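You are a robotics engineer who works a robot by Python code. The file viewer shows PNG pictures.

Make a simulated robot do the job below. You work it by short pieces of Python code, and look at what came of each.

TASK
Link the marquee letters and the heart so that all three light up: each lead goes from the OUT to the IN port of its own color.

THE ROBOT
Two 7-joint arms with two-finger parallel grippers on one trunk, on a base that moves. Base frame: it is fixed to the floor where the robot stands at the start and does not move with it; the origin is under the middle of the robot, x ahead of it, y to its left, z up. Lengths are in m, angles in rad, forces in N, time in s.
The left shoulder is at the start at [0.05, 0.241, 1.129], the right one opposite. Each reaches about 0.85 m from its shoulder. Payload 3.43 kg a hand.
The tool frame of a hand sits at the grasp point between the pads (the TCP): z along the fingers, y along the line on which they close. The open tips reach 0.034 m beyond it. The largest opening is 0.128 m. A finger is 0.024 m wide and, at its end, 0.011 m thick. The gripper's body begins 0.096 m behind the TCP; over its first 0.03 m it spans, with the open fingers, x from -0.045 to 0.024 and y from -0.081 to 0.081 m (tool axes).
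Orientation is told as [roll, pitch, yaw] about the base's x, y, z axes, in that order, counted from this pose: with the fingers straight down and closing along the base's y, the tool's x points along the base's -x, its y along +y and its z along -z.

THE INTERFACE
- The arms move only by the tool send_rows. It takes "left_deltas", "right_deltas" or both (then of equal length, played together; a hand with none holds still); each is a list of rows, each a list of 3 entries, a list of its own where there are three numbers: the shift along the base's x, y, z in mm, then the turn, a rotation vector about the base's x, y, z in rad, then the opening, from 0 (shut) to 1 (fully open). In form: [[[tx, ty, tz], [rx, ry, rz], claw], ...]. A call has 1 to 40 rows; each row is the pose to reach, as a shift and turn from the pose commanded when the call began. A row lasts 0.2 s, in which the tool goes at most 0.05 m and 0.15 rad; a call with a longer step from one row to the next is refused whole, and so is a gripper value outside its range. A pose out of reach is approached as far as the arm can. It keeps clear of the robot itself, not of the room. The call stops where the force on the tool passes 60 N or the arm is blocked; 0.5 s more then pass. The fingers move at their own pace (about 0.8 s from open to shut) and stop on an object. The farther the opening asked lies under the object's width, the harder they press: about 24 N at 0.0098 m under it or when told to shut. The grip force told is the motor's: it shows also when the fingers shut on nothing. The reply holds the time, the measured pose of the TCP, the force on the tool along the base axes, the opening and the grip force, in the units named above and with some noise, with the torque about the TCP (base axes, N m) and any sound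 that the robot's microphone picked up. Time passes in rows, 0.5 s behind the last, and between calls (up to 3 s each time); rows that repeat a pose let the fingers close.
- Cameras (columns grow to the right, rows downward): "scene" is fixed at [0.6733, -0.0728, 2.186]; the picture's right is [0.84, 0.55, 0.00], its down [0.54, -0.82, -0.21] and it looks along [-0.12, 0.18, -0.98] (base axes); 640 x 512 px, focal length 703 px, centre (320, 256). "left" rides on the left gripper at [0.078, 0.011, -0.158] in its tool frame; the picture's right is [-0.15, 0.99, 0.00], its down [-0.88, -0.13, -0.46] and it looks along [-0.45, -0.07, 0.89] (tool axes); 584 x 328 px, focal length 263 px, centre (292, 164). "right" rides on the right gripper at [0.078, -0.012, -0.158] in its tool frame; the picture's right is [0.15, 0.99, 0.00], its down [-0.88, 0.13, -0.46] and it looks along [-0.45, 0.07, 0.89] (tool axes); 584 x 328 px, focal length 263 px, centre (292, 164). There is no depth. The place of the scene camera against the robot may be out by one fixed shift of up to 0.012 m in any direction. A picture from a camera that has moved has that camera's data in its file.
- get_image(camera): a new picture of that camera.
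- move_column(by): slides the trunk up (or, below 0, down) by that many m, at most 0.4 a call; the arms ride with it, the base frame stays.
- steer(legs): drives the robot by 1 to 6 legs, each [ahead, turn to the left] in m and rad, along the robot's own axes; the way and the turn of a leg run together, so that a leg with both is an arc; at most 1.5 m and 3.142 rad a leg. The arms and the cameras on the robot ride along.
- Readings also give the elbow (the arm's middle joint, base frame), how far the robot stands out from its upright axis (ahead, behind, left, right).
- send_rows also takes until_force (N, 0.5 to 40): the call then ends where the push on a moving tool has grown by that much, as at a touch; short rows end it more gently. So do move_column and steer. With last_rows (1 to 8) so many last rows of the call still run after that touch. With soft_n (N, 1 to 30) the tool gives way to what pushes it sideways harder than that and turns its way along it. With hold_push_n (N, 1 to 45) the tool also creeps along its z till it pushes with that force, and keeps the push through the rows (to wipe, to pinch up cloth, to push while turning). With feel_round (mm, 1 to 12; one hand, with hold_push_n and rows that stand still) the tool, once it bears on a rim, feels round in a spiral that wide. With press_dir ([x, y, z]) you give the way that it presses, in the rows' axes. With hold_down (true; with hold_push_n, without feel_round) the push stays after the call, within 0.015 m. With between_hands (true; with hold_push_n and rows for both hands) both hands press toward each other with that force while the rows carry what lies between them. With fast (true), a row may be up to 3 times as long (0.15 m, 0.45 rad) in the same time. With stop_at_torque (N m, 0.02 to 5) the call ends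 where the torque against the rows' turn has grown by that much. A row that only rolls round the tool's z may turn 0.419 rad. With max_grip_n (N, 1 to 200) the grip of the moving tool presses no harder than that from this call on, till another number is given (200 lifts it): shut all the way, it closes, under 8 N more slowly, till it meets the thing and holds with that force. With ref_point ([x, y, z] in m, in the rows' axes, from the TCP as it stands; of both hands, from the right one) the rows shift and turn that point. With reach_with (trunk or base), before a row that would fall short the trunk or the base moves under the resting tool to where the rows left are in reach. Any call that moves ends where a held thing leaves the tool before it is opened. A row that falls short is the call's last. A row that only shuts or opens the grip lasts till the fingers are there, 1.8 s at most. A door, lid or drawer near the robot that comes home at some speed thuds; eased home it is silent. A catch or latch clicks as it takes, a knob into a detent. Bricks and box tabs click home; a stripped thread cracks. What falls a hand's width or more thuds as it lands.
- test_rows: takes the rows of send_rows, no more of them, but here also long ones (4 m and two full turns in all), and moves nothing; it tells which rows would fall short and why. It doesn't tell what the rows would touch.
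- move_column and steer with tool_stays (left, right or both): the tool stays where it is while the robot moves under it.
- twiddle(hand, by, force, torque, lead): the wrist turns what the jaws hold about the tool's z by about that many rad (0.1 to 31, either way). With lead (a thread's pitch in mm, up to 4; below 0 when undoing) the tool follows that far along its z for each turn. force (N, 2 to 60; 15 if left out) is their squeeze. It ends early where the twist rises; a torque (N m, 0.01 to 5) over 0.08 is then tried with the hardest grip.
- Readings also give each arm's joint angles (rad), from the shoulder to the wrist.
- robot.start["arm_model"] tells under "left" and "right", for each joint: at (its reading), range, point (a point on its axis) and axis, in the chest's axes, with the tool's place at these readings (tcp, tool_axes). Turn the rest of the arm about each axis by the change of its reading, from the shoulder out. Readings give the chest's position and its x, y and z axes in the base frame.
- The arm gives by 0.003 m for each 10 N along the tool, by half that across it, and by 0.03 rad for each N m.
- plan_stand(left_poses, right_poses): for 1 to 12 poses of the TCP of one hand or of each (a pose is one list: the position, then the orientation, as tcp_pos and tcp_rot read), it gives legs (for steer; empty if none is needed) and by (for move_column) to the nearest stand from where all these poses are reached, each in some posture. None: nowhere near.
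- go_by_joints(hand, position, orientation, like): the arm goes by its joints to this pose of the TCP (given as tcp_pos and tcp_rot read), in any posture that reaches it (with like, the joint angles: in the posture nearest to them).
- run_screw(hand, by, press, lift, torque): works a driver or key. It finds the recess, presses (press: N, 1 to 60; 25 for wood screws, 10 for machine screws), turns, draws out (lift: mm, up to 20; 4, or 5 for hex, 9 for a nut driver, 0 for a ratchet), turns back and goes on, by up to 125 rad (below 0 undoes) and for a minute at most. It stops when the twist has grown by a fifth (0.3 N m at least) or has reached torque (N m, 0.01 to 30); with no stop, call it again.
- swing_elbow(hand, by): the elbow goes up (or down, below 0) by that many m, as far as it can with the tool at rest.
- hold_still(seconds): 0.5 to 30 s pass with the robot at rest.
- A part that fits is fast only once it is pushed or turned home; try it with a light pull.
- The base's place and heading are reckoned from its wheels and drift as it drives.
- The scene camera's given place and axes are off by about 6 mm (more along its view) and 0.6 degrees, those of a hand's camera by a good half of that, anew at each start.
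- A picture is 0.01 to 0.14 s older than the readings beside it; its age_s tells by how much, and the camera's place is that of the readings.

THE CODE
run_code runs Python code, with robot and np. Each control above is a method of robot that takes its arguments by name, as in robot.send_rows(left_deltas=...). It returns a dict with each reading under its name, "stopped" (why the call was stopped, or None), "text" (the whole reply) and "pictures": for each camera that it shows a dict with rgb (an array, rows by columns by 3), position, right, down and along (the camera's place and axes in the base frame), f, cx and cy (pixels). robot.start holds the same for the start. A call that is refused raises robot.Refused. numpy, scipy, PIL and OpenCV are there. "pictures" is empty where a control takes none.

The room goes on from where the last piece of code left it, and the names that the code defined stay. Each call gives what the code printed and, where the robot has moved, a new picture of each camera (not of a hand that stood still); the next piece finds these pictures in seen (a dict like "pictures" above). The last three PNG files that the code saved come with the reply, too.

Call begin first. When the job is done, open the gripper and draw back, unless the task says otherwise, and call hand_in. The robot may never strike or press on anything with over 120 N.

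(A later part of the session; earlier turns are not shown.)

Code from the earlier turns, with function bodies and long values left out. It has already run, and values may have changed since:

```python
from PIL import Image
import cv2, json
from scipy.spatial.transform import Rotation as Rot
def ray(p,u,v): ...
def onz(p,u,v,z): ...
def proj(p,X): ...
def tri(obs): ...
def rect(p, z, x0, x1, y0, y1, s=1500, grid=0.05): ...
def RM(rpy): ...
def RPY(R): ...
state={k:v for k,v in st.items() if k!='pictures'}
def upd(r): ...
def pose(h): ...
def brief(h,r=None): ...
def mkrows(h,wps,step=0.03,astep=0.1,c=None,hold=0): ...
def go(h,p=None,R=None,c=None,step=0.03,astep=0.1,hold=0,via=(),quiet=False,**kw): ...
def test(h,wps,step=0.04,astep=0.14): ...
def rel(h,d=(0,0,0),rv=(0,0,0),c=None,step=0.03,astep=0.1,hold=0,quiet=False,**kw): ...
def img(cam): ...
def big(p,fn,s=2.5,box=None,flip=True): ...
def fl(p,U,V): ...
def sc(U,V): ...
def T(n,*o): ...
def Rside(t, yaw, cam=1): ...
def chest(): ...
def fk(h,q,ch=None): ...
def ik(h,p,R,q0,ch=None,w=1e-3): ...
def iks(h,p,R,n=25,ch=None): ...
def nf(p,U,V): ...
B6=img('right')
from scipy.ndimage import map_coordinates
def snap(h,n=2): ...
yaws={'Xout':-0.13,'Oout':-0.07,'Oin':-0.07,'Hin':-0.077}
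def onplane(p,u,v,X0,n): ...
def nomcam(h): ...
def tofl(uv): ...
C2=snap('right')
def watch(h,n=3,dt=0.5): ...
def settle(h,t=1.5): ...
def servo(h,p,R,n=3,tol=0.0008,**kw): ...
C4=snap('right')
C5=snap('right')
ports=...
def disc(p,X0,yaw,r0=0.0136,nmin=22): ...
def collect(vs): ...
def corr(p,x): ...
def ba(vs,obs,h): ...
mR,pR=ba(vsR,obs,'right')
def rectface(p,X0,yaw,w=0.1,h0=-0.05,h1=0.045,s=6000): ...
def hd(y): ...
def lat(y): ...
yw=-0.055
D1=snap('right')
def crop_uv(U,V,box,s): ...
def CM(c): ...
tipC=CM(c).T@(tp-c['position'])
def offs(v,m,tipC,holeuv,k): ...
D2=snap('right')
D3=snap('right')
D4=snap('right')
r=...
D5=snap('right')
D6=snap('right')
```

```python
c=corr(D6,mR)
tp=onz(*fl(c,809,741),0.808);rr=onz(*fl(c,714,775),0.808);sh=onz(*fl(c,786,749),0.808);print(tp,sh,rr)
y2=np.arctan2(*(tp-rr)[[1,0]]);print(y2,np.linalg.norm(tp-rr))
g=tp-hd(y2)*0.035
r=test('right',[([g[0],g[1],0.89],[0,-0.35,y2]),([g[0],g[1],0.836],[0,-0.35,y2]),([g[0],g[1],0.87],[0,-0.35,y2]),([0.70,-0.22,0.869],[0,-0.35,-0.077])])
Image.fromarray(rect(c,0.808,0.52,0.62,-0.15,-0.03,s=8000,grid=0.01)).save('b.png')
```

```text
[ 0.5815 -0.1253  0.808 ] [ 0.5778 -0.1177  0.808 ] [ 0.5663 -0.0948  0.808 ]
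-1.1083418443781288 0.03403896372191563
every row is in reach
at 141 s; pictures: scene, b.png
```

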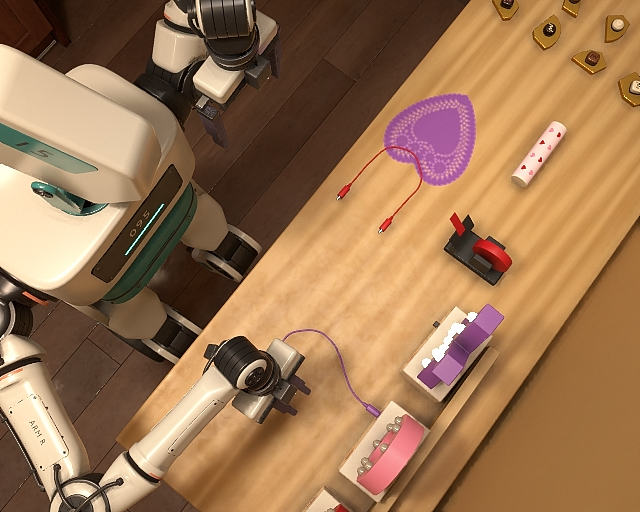

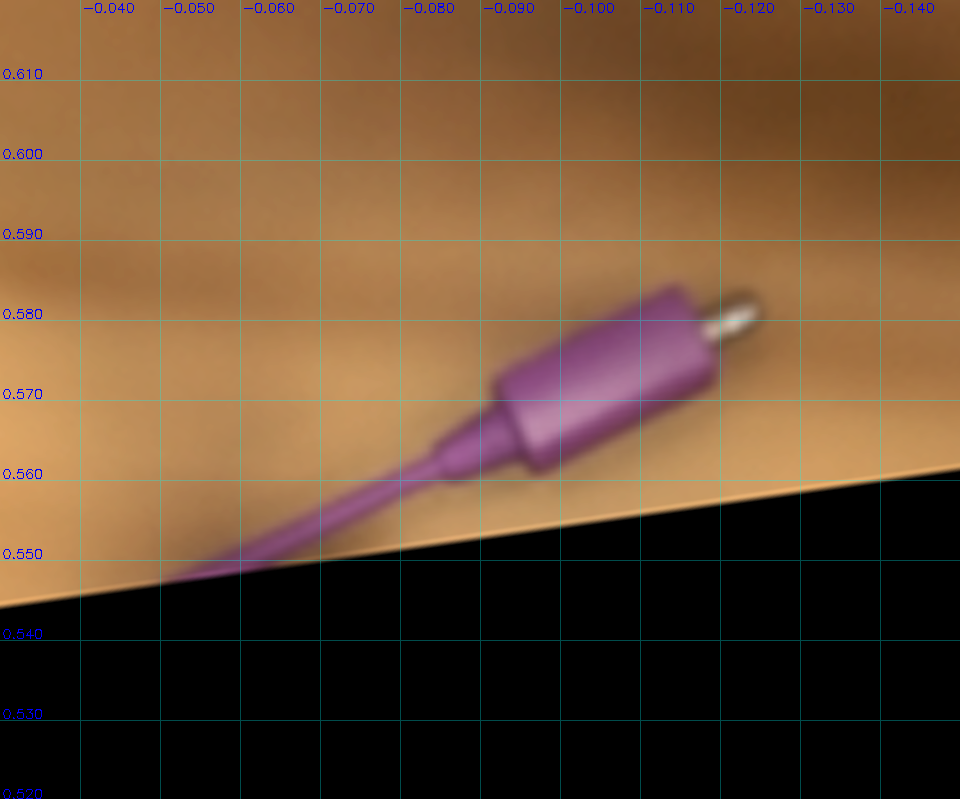

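```python
y2=-1.10
g=tp-hd(y2)*0.034
go('right',[g[0],g[1],0.89],[0,-0.35,y2])
servo('right',[g[0],g[1],0.857],[0,-0.35,y2],n=1)
E1=snap('right');big(E1,'a.png',5,(200,60,400,220))
def rectdir(c,X0,yaw,w=0.03,a0=-0.03,a1=0.06,s=9000):
    a,b=np.meshgrid(w-np.arange(int(2*w*s))/s,a1-np.arange(int((a1-a0)*s))/s)
    d=X0+a[...,None]*lat(yaw)+b[...,None]*hd(yaw)-c['position']
    zz=d@c['along'];u=c['cx']+c['f']*(d@c['right'])/zz;v=c['cy']+c['f']*(d@c['down'])/zz
    out=cv2.remap(np.ascontiguousarray(c['rgb']),u.astype(np.float32),v.astype(np.float32),cv2.INTER_CUBIC);o2=out.copy()
    for z in np.arange(a0,a1,0.01): r=int(round((a1-z)*s));cv2.line(o2,(0,r),(out.shape[1],r),(0,255,255),1);cv2.putText(o2,'%d'%round(z*1000),(2,r-2),0,0.6,(0,0,255),2)
    for y in np.arange(-w,w,0.01): cc=int(round((w-y)*s));cv2.line(o2,(cc,0),(cc,out.shape[0]),(0,255,255) if abs(y)>1e-6 else(255,0,0),1)
    return (0.65*out+0.35*o2).astype(np.uint8)
def under(v,m,h):
    c=corr(v,m);CT=corr(nomcam(h),m)
    R=CM(c)@CM(CT).T;t=c['position']-R@CT['position'];yaw=RPY(R)[2]
    print('tcp by cam',t,RPY(R))
    return rectdir(c,np.array([t[0],t[1],0.808]),yaw)
Image.fromarray(np.hstack([under(C2,mR,'right'),under(C4,mR,'right'),under(E1,mR,'right')])).save('b.png')
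print(state['right_joint angles'],state['right_elbow'])
```

```text
right t 144.1 pos [0.5688, -0.0973, 0.8893] rot [0.001, -0.348, -1.097] F [0.0, 1.1, 0.4] T [0.01, 0.02, -0.01] gap 0.0319 gf 0.1 stop None
right t 148.4 pos [0.5658, -0.0934, 0.8574] rot [0.001, -0.349, -1.099] F [0.6, 0.2, -0.3] T [0.03, -0.01, 0.02] gap 0.0319 gf 0.1 stop None
tcp by cam [0.5436 0.0108 0.8602] [-0.0031 -0.3495  0.1068]
tcp by cam [0.544  0.0129 0.8368] [-0.0016 -0.3511  0.1066]
tcp by cam [ 0.5646 -0.0933  0.8584] [-0.0009 -0.3492 -1.0971]
[1.59, 0.304, -1.761, 1.815, -1.775, 1.688, -0.531] [0.4889, -0.3147, 1.1351]
at 149 s; pictures: scene, right, a.png, b.png
```

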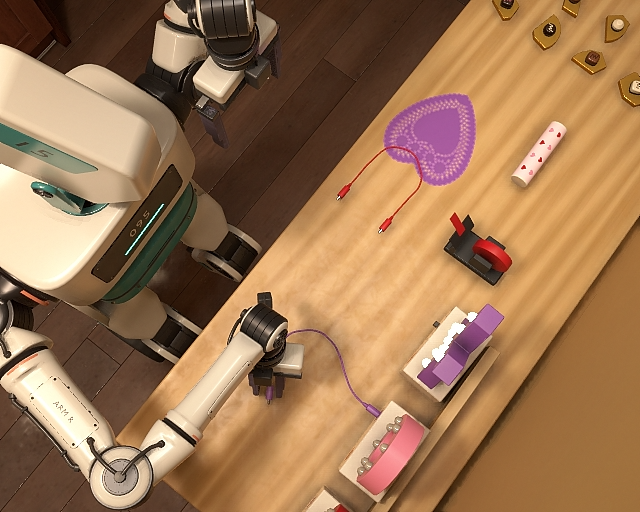

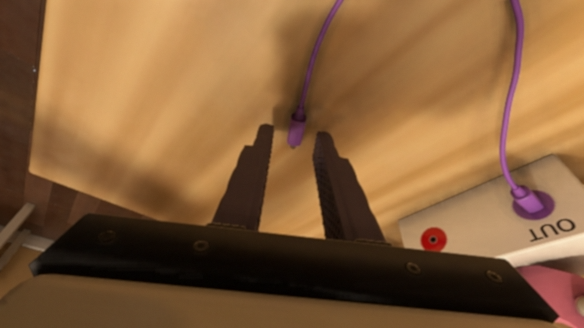

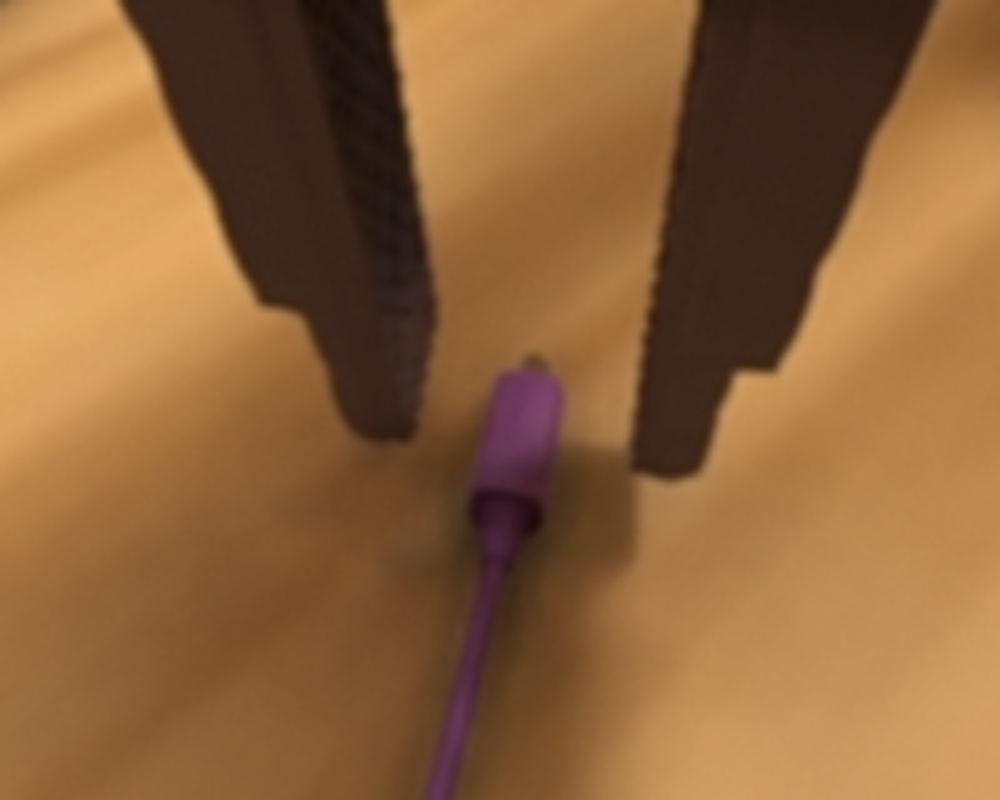

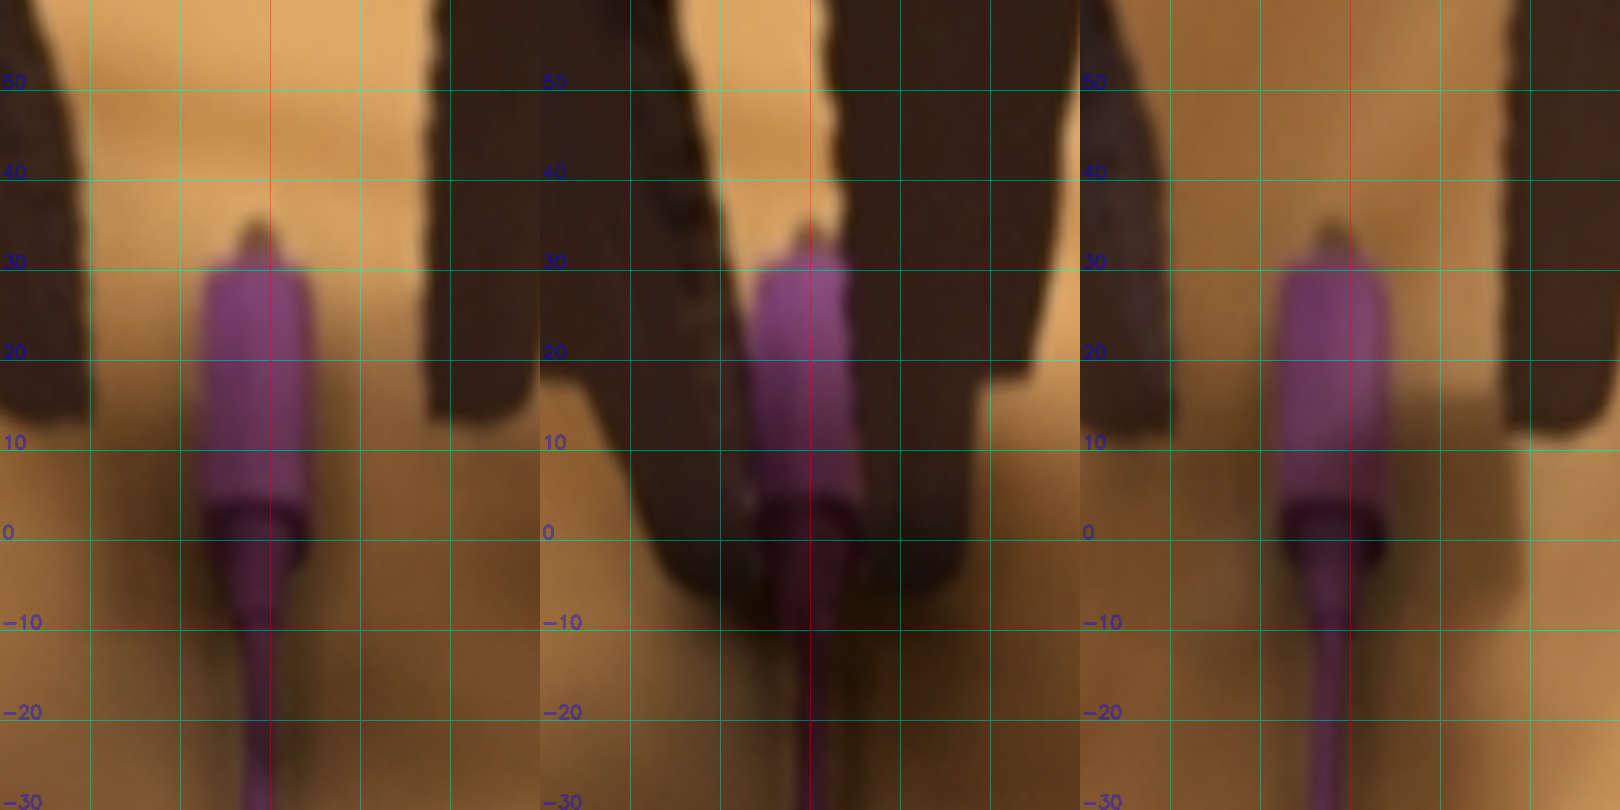

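```python
MOUNT={'right':mR}
def tcpc(h,v=None):
    v=v or img(h);m=MOUNT.get(h,np.zeros(6))
    c=corr(v,m);CT=corr(nomcam(h),m)
    R=CM(c)@CM(CT).T;return c['position']-R@CT['position'],R
def fine(h,p,R=None,n=2,tol=0.0005,**kw):
    for i in range(n+1):
        a,B=tcpc(h);e=np.array(p)-a
        rv=np.zeros(3) if R is None else Rot.from_matrix((RM(R) if np.ndim(R)==1 else R)@B.T).as_rotvec()
        if i==n or (np.linalg.norm(e)<tol and np.linalg.norm(rv)<0.006): break
        rel(h,e,rv,quiet=True,**kw);settle(h,0.7)
    print(h,'at',a,RPY(B),'err mm',np.round(e*1000,1),'F',state[h+'_ft_force'])
    return a,B
t,_=tcpc('right',E1);g=t+lat(y2)*0.0018
fine('right',[g[0],g[1],0.845],[0,-0.35,y2],step=0.005)
t,_=tcpc('right')
rel('right',(0,0,0.8368-t[2]),step=0.001,until_force=4);settle('right',0.7);print(tcpc('right')[0])
E2=snap('right')
rel('right',c=0.08,hold=2);rel('right',c=0.0,hold=3)
E3=snap('right')
rel('right',(0,0,0.032),step=0.008)
E4=snap('right');brief('right')
Image.fromarray(np.hstack([under(C4,mR,'right'),under(E2,mR,'right'),under(E3,mR,'right')])).save('b.png')
def zoom(p,box=(260,115,330,195),s=10):
    a=p['rgb'][box[1]:box[3],box[0]:box[2]];return cv2.resize(np.ascontiguousarray(a),None,fx=s,fy=s,interpolation=cv2.INTER_CUBIC)[::-1,::-1]
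Image.fromarray(np.hstack([zoom(C5),zoom(E4)])).save('a.png')
```

```text
right at [ 0.567  -0.0922  0.8443] [-0.0005 -0.3484 -1.0963] err mm [-0.8 -0.3  0.7] F [-0.1, -0.1, 0.0]
right t 154.2 pos [0.5674, -0.0921, 0.8358] rot [-0.001, -0.349, -1.097] F [0.4, 0.0, 0.5] T [0.02, -0.03, 0.01] gap 0.0319 gf 0.1 stop None
[ 0.568  -0.0936  0.8369]
right t 157.0 pos [0.5674, -0.0921, 0.8358] rot [-0.001, -0.349, -1.097] F [0.2, -0.7, 0.8] T [0.0, 0.02, -0.02] gap 0.0126 gf 6.5 stop None
right t 158.2 pos [0.5674, -0.092, 0.8358] rot [-0.001, -0.349, -1.097] F [0.1, 0.3, -0.3] T [0.02, -0.03, 0.01] gap 0.0119 gf 21.5 stop None
right t 160.4 pos [0.5688, -0.0932, 0.8685] rot [0.001, -0.349, -1.097] F [0.3, 1.2, -0.8] T [0.0, 0.0, -0.02] gap 0.0119 gf 21.3 stop None
right t 161.4 pos [0.5688, -0.093, 0.8681] rot [-0.001, -0.349, -1.097] F [0.5, -0.9, -0.1] T [0.02, -0.02, 0.03] gap 0.0119 gf 20.9 stop None
tcp by cam [0.544  0.0129 0.8368] [-0.0016 -0.3511  0.1066]
tcp by cam [ 0.568  -0.0936  0.837 ] [-0.0004 -0.3495 -1.0977]
tcp by cam [ 0.568  -0.0936  0.837 ] [-0.0005 -0.3496 -1.0978]
at 161 s; pictures: scene, right, b.png, a.png
```

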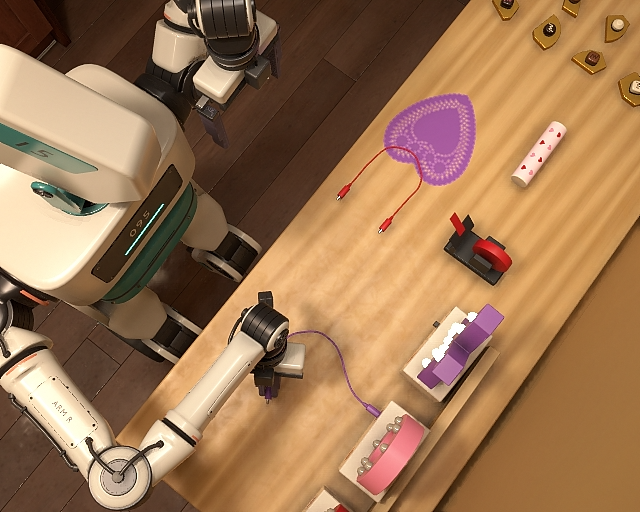

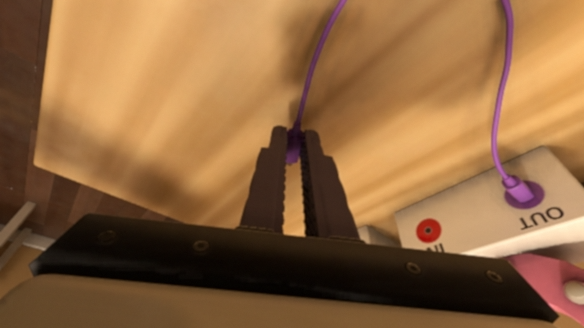

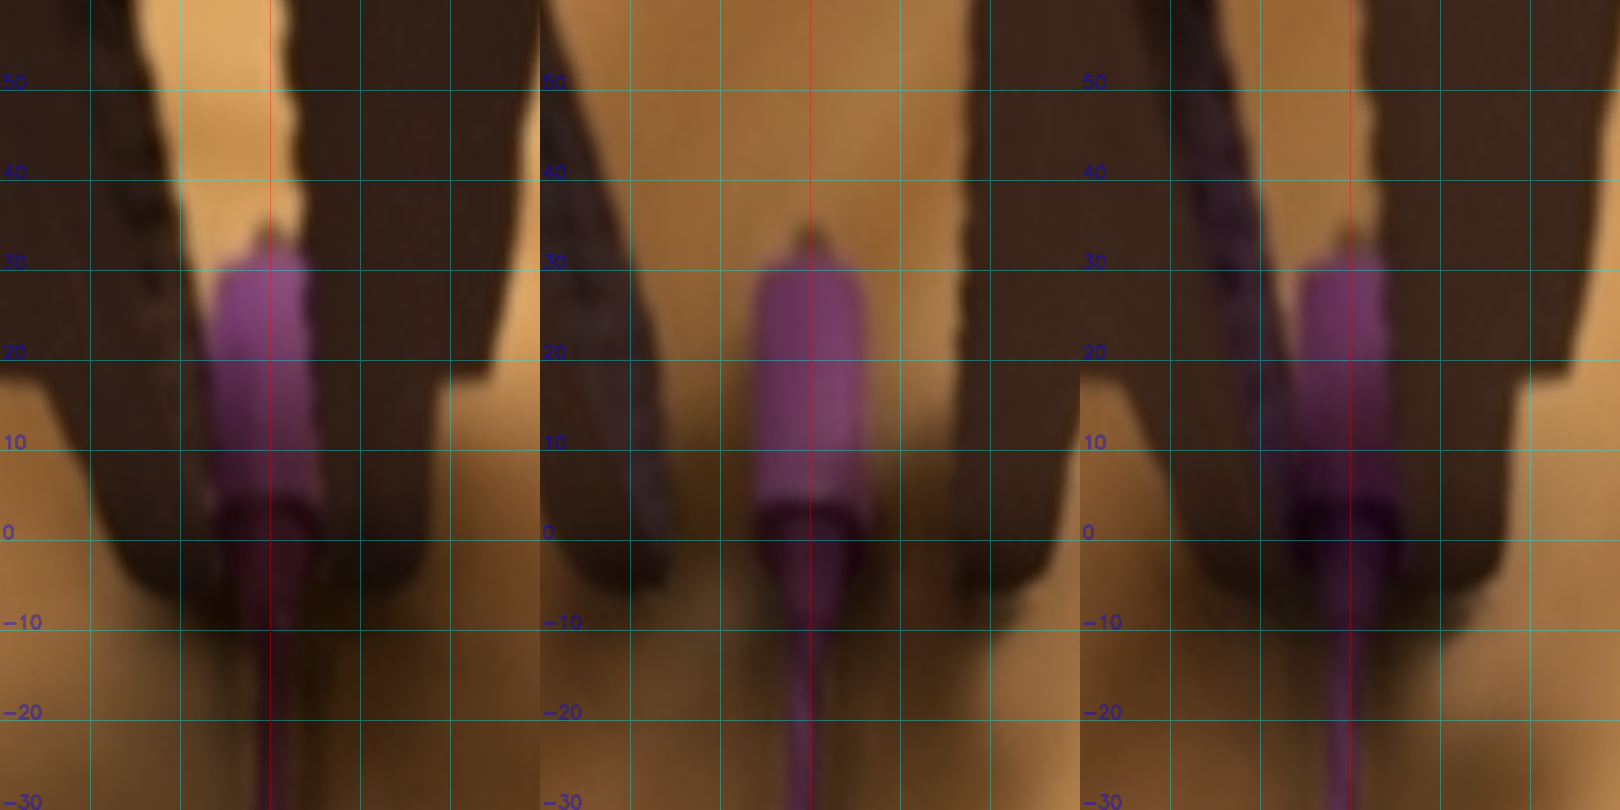

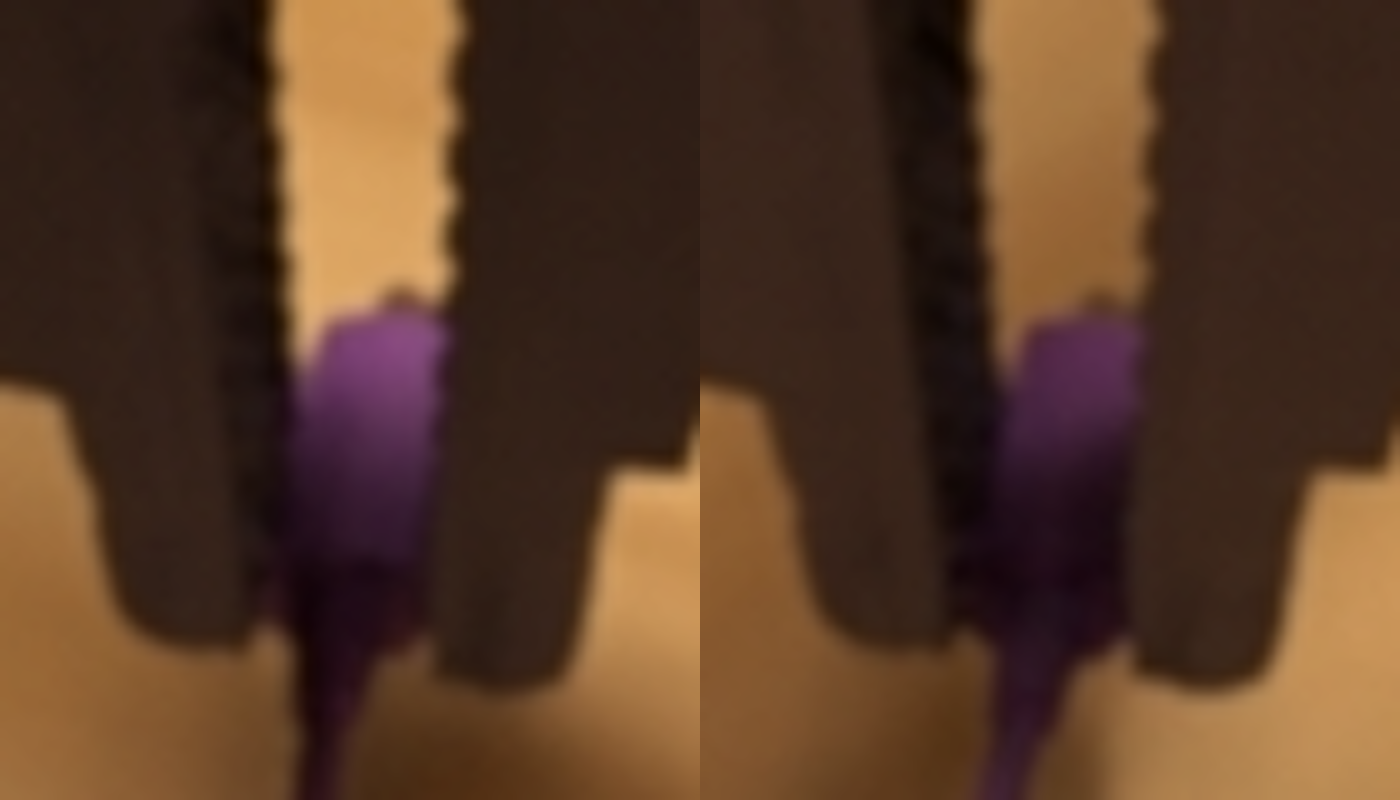

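```python
for v in(D1,D2,D3,D4,D5): a,B=tcpc('right',v);print(a,RPY(B))
c=corr(D6,mR);print('H corners',onz(*fl(c,986,320),0.872),onz(*fl(c,1375,387),0.872),onz(*fl(c,948,428),0.802),onz(*fl(c,1268,496),0.802))
yw=yaws['Hin']
tgt=ports['Hin']-hd(yw)*(0.0345+0.012);tgt[2]=0.8685
go('right',tgt,[0,-0.349,yw],step=0.012,astep=0.06,via=[([0.63,-0.19,0.875],[0,-0.349,-0.5])])
fine('right',tgt,[0,-0.349,yw])
F1=snap('right');Image.fromarray(np.hstack([zoom(D1,(260,135,325,200),11),zoom(F1,(260,135,325,200),11)])).save('a.png')
```

```text
[ 0.7187 -0.0258  0.8673] [ 0.0015 -0.3572 -0.0537]
[ 0.7266 -0.0267  0.8701] [ 0.0003 -0.3564 -0.0529]
[ 0.7342 -0.026   0.8696] [ 0.0006 -0.3555 -0.0555]
[ 0.7419 -0.0262  0.8692] [-0.0054 -0.3379 -0.0551]
[ 0.7441 -0.0261  0.869 ] [-0.0014 -0.3495 -0.0555]
H corners [ 0.7526 -0.1912  0.872 ] [ 0.7346 -0.35    0.872 ] [ 0.7534 -0.193   0.802 ] [ 0.7324 -0.3464  0.802 ]
right t 165.4 pos [0.7025, -0.2232, 0.8704] rot [0.004, -0.353, -0.081] F [0.0, 0.6, -0.5] T [-0.01, -0.04, -0.01] gap 0.0119 gf 22.1 stop None
right at [ 0.7042 -0.2206  0.8681] [ 0.005  -0.3518 -0.0781] err mm [-1.6 -0.8  0.4] F [0.3, 0.2, 1.1]
at 169 s; pictures: scene, right, a.png
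```

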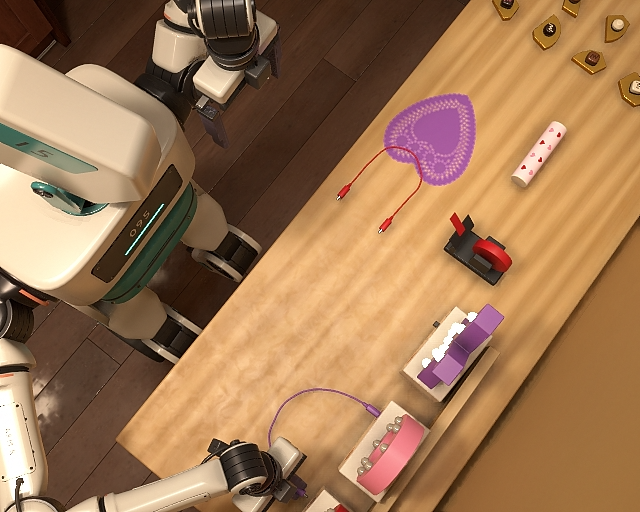

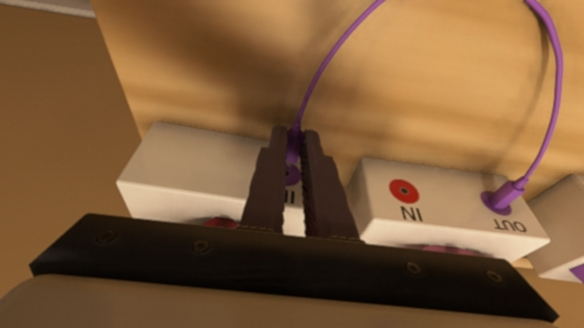

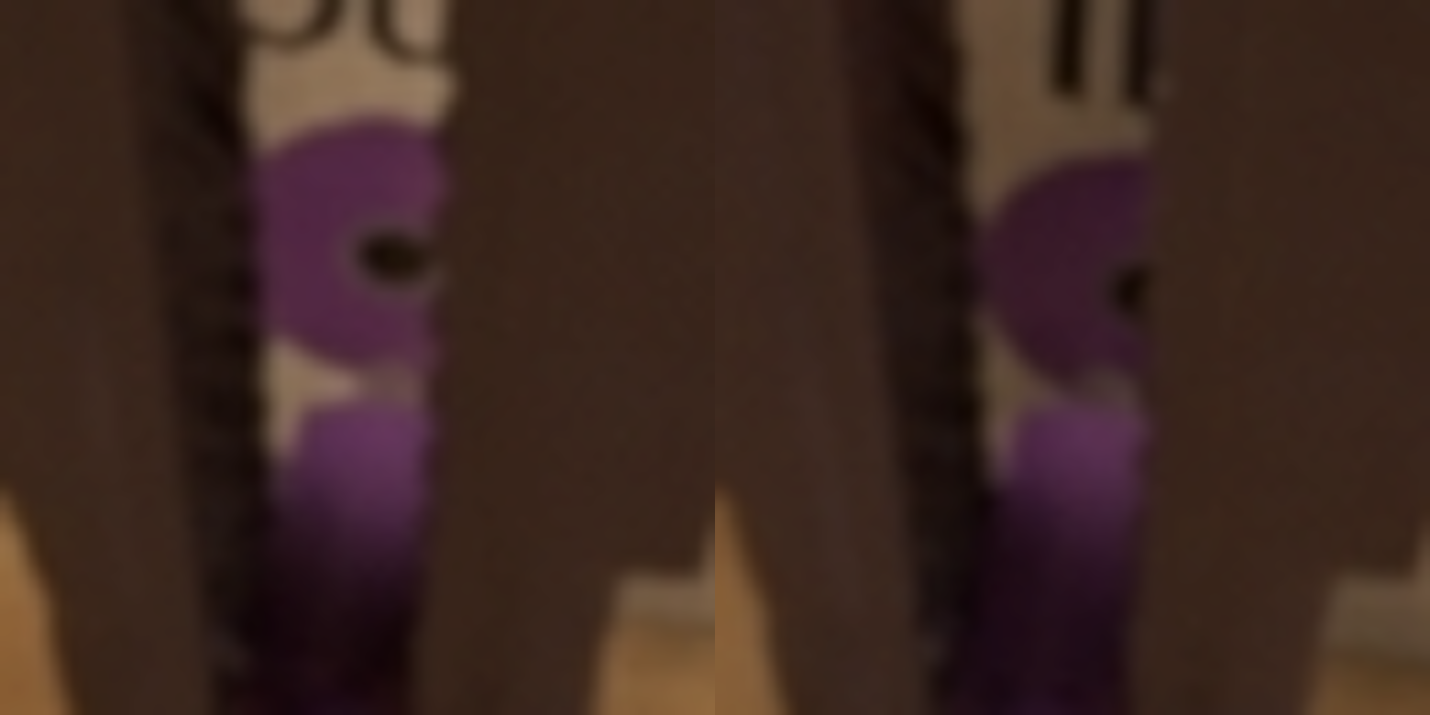

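```python
c=corr(F1,mR)
def edgeyaw(c,uv1,uv2,z,dark=None):
    # subpixel edge between two pixel points, projected on height z
    G=c.get('f32',c['rgb'].astype(np.float32))[...,2];uv1=np.array(uv1,float);uv2=np.array(uv2,float)
    d=(uv2-uv1)/np.linalg.norm(uv2-uv1);n=np.array([-d[1],d[0]]);P=[]
    for t in np.linspace(0,1,30):
        s=np.linspace(-4,4,33);q=uv1+(uv2-uv1)*t+s[:,None]*n
        g=np.mean([map_coordinates(G,[q[:,1]+k*d[1],q[:,0]+k*d[0]],order=1) for k in(-1,0,1)],0);gg=np.abs(np.gradient(g))**3
        u=uv1+(uv2-uv1)*t+n*(gg@s)/gg.sum();P.append(onz(c,*u,z))
    P=np.array(P);k=np.polyfit(P[:,1],P[:,0],1);print('yaw',-np.arctan(k[0]),'ends',P[0],P[-1],'rms',np.std(np.polyval(k,P[:,1])-P[:,0]));return k
edgeyaw(c,(122,183),(238,199),0.872)
edgeyaw(c,(378,219),(540,241),0.872)
e=offs(F1,mR,tipC,crop_uv(435,295,(260,135,325,200),11),'Hin')
e1=offs(D1,mR,tipC,crop_uv(393,257,(260,135,325,200),11),'Oout')
e2=offs(D2,mR,tipC,crop_uv(425,366,(260,135,325,200),12),'Oout')
```

```text
yaw -0.13693282774335933 ends [ 0.7333 -0.3433  0.872 ] [ 0.745 -0.26   0.872] rms 9.10795697899149e-05
yaw -0.08914463722629128 ends [ 0.7594 -0.1477  0.872 ] [ 0.772  -0.0044  0.872 ] rms 0.00034748480130416664
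tip [ 0.7386 -0.2227  0.8395] hole [ 0.749  -0.2259  0.8392] ahead 0.0106 lat -0.0025 up -0.0003
tip [ 0.7532 -0.0274  0.8387] hole [ 0.7655 -0.0269  0.8404] ahead 0.0122 lat 0.0012 up 0.0017
tip [ 0.7611 -0.0283  0.8415] hole [ 0.7654 -0.0282  0.842 ] ahead 0.0043 lat 0.0004 up 0.0005
at 169 s; pictures: none, as the robot has not moved
```

```python
cb=corr(B6,mR);print('at release',onz(*nf(cb,615,357),0.872),onz(*nf(cb,851,383),0.872),onz(*nf(cb,667,29),0.872))
yw=-0.125;yaws['Hin']=yw
hole=np.array([0.749,-0.2259,0.8392])
def tipnow(h,tipC,v=None):
    v=v or img(h);c=corr(v,MOUNT[h]);return c['position']+CM(c)@tipC
def tipto(h,tipC,p,R=None,n=2,tol=0.0004):
    for i in range(n+1):
        v=img(h);t=tipnow(h,tipC,v);a,B=tcpc(h,v);e=p-t
        rv=np.zeros(3) if R is None else Rot.from_matrix(RM(R)@B.T).as_rotvec()
        if i==n or (np.linalg.norm(e)<tol and np.linalg.norm(rv)<0.008): break
        if np.linalg.norm(rv)<0.008: rv=rv*0
        d=e-(Rot.from_rotvec(rv).as_matrix()-np.eye(3))@(t-a)
        rel(h,d*(1 if i==0 else 0.7),rv,quiet=True,step=0.004,astep=0.03);settle(h,0.7)
    print('tip err mm',np.round(e*1000,1),RPY(B),state[h+'_ft_force'])
tipto('right',tipC,hole-hd(yw)*0.0045+[0,0,0.0002],[0,-0.349,yw])
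F2=snap('right');Image.fromarray(np.hstack([zoom(D2,(260,135,325,200),11),zoom(F2,(260,135,325,200),11)])).save('a.png')
```

```text
at release [ 0.7456 -0.3442  0.872 ] [ 0.8344 -0.3493  0.872 ] [ 0.756  -0.1837  0.872 ]
tip err mm [ 0.4  1.9 -0.6] [ 0.0024 -0.3455 -0.1246] [0.7, -0.1, 0.1]
at 173 s; pictures: scene, right, a.png
```

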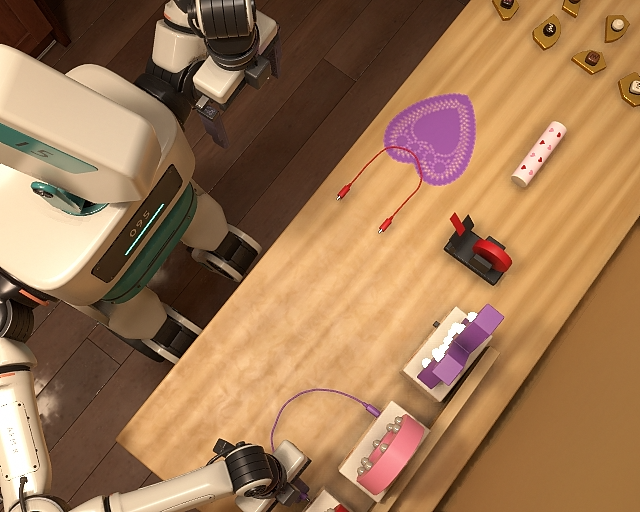

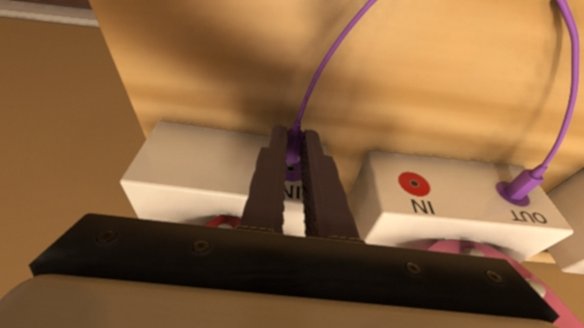

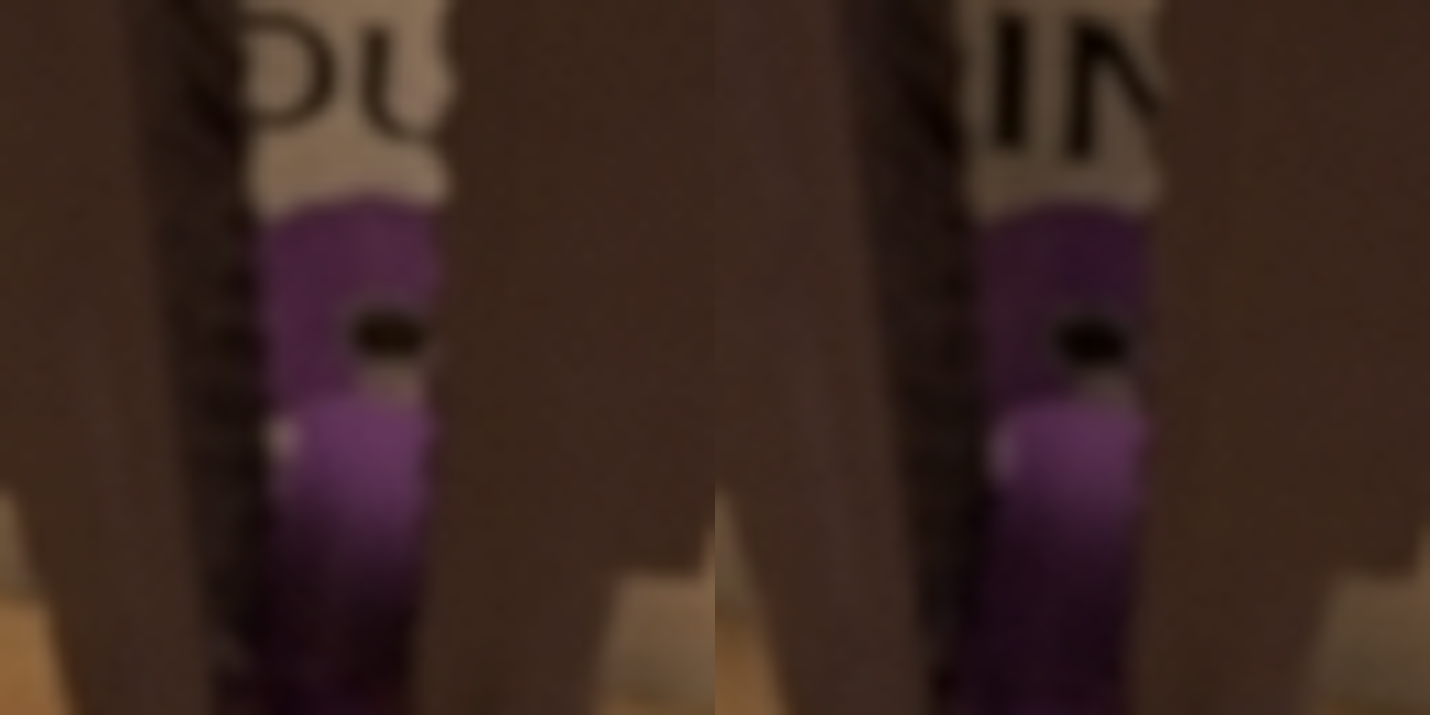

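```python
rel('right',lat(yw)*0.0011,quiet=True);settle('right',0.7)
F3=snap('right');t0=tcpc('right')[0]
r=rel('right',hd(yw)*0.009,step=0.0005,until_force=3.5)
F4=snap('right');print((tcpc('right')[0]-t0)@hd(yw));brief('right')
Image.fromarray(np.hstack([zoom(F3,(260,135,325,200),11),zoom(F4,(260,135,325,200),11)])).save('a.png')
```

```text
right t 177.8 pos [0.7149, -0.2215, 0.8687] rot [-0.001, -0.347, -0.127] F [-1.8, -2.5, 1.9] T [-0.08, -0.04, -0.1] gap 0.0119 gf 21.7 stop stopped in row 13 (right hand): the force on the tool changed by as much as was asked; the commanded pose now lies on the row's line, as far along as the tool got
0.0028373753870935717
right t 178.9 pos [0.7149, -0.2215, 0.8687] rot [-0.002, -0.347, -0.127] F [-1.6, -1.5, 2.0] T [-0.04, -0.01, -0.07] gap 0.0119 gf 21.3 stop None
at 179 s; pictures: scene, right, a.png
```

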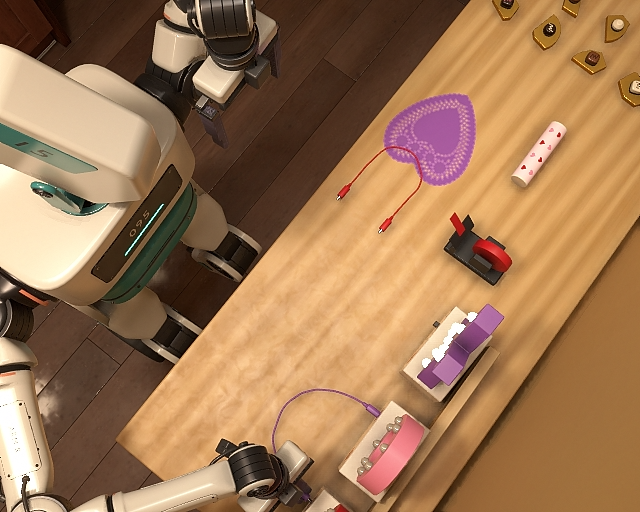

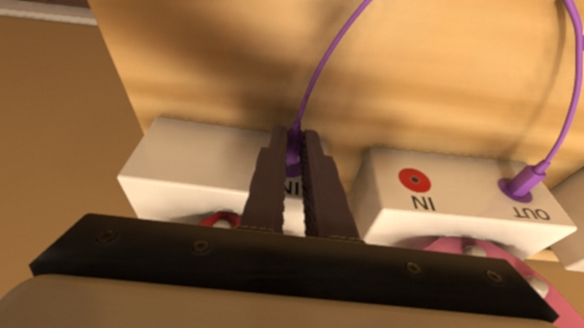

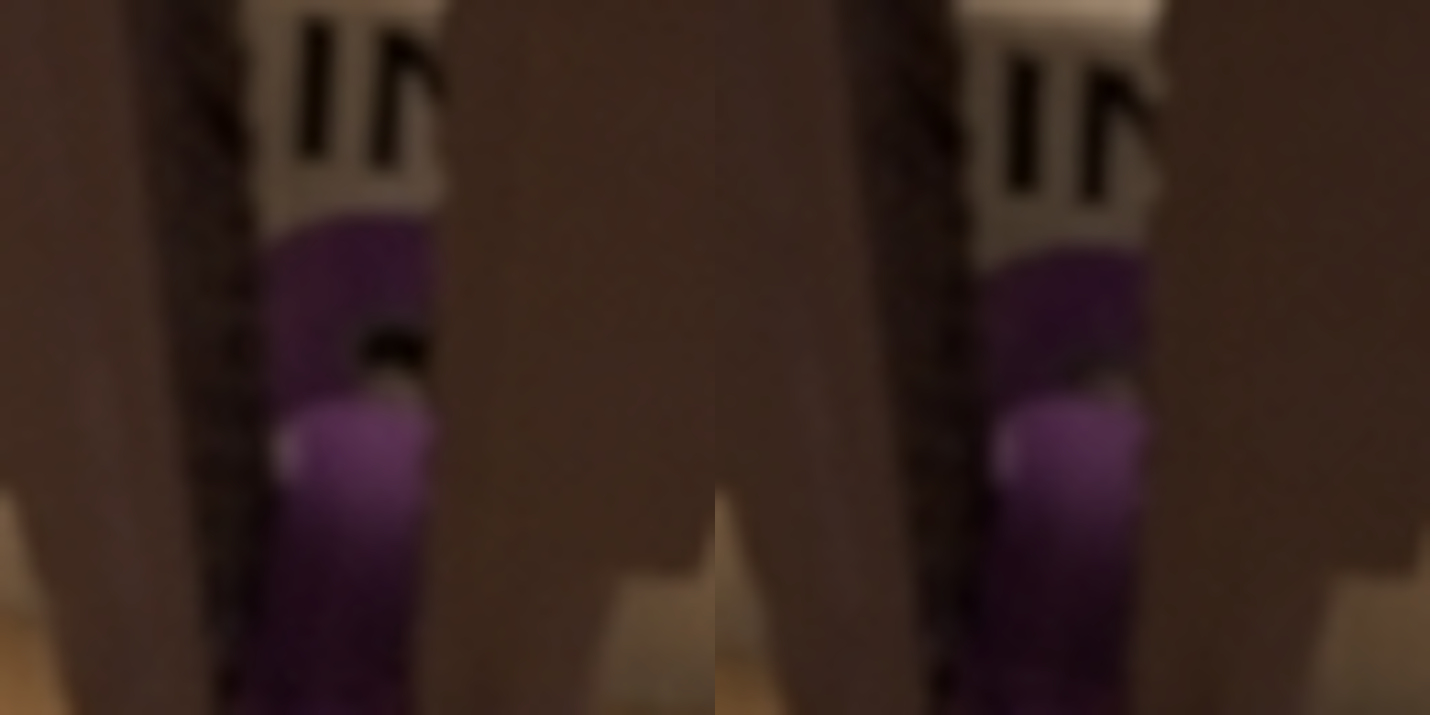

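```python
def mf(h): return np.array(state.get(h+'_mean force',state[h+'_ft_force']))
def push(h,yw,n=12,fmax=15,step=0.0013,k=0.00028):
    t0=tcpc(h)[0];snapd=False
    for i in range(n):
        F=mf(h);fa=-(F@hd(yw));fl_=F@lat(yw)
        if fa>fmax: break
        side=np.clip(k*fl_,-0.0008,0.0008)*lat(yw)+np.array([0,0,np.clip(k*(F[2]-0.12*fa),-0.0008,0.0008)])
        r=rel(h,hd(yw)*step+side,hold=3,quiet=True);F=mf(h)
        snd=[l for l in r['text'].split('\n') if 'heard' in l]
        print(i,'adv %.1f'%(1000*(tcpc(h)[0]-t0)@hd(yw)),'push %.1f lat %.1f up %.1f'%(-(F@hd(yw)),F@lat(yw),F[2]),snd,r['stopped'])
push('right',yw,n=14)
F5=snap('right');Image.fromarray(np.hstack([zoom(D4,(260,135,325,200),11),zoom(F5,(260,135,325,200),11)])).save('a.png')
```

```text
0 adv 1.5 push 2.4 lat -0.9 up 0.4 [] None
1 adv 2.6 push 3.9 lat -0.5 up 0.6 [] None
2 adv 3.0 push 4.7 lat -0.1 up 0.9 [] None
3 adv 3.1 push 7.4 lat -0.2 up 1.4 [] None
4 adv 4.5 push 8.7 lat 0.1 up 1.5 [] None
5 adv 4.8 push 9.7 lat 0.4 up 1.7 [] None
6 adv 7.7 push 8.2 lat -0.3 up 1.5 [] None
7 adv 8.8 push 7.8 lat -0.4 up -0.1 [] None
8 adv 7.6 push 8.2 lat -0.6 up 1.2 ['heard: snap'] None
9 adv 9.5 push 9.8 lat -0.5 up 1.8 [] None
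10 adv 11.5 push 10.3 lat -0.2 up 3.1 [] None
11 adv 11.4 push 13.0 lat -0.7 up 2.3 [] None
12 adv 11.7 push 15.0 lat -0.2 up 2.9 [] None
13 adv 11.7 push 16.8 lat -0.8 up 3.2 [] None
at 192 s; pictures: scene, right, a.png
```

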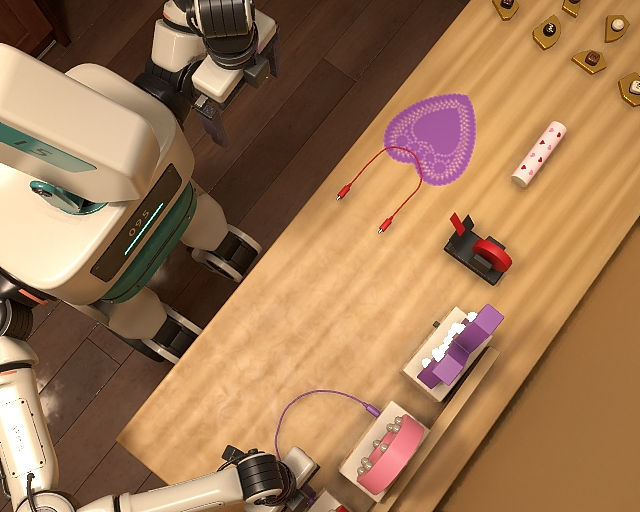

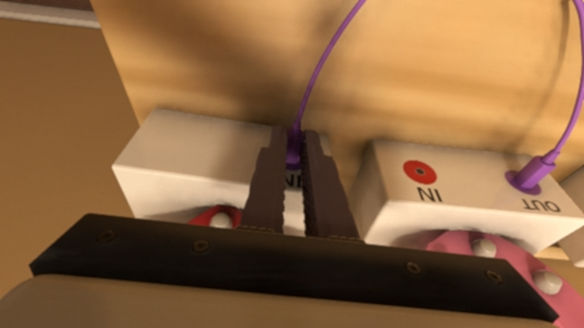

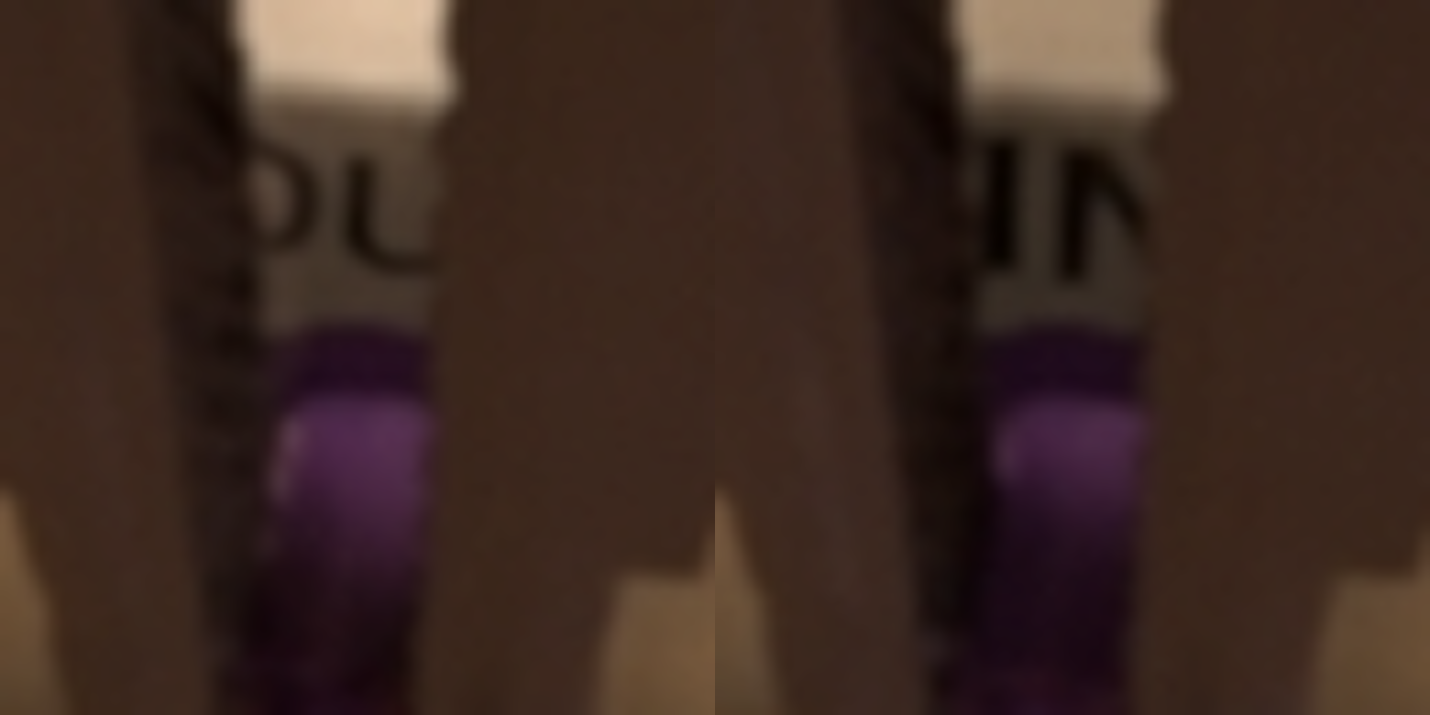

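```python
def ease(h,yw,target,n=10,k=0.0004):
    for i in range(n):
        F=mf(h);fa=-(F@hd(yw))
        if abs(fa-target)<1.0: break
        d=hd(yw)*np.clip(k*(target-fa),-0.003,0.003)+np.clip(0.00025*(F@lat(yw)),-0.0006,0.0006)*lat(yw)+[0,0,np.clip(0.00025*F[2],-0.0006,0.0006)]
        r=rel(h,d,hold=3,quiet=True)
        for l in r['text'].split('\n'):
            if 'heard' in l: print(l)
    print('eased to',mf(h),tcpc(h)[0])
ease('right',yw,-2.5);ease('right',yw,6);ease('right',yw,0.5)
rel('right',c=0.25,hold=1)
F6=snap('right');Image.fromarray(np.hstack([zoom(D5,(250,115,335,205),8),zoom(F6,(250,115,335,205),8)])).save('a.png')
rel('right',(-0.015,0,0.035),step=0.01)
go('right',[0.6,-0.2,0.95],[0,-0.6,0],step=0.02,c=0.8)
F7=snap('right');big(F7,'b.png')
go('right',[0.5,-0.33,1.05],[0,-0.5,0],step=0.03)
```

```text
eased to [1.72 1.34 0.02] [ 0.7249 -0.2231  0.87  ]
eased to [-6.37 -0.78  1.8 ] [ 0.7256 -0.2216  0.87  ]
eased to [-0.15  0.64 -2.51] [ 0.7252 -0.2214  0.8708]
right t 200.6 pos [0.7264, -0.2212, 0.8705] rot [0.001, -0.346, -0.125] F [-1.0, 0.3, -0.9] T [-0.02, -0.01, 0.0] gap 0.032 gf 0.1 stop None
right t 202.8 pos [0.7118, -0.2233, 0.9049] rot [0.001, -0.346, -0.125] F [0.1, 0.0, -0.5] T [0.0, -0.05, -0.03] gap 0.032 gf 0.1 stop None
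right t 204.7 pos [0.5986, -0.201, 0.9499] rot [-0.002, -0.605, -0.002] F [-0.9, 0.1, 0.4] T [0.01, 0.0, 0.0] gap 0.102 gf 0.2 stop None
right t 207.5 pos [0.5017, -0.3321, 1.0489] rot [0.003, -0.498, 0.003] F [-0.3, -0.2, -0.4] T [-0.01, -0.02, 0.01] gap 0.102 gf 0.0 stop None
at 207 s; pictures: scene, right, a.png, b.png
```

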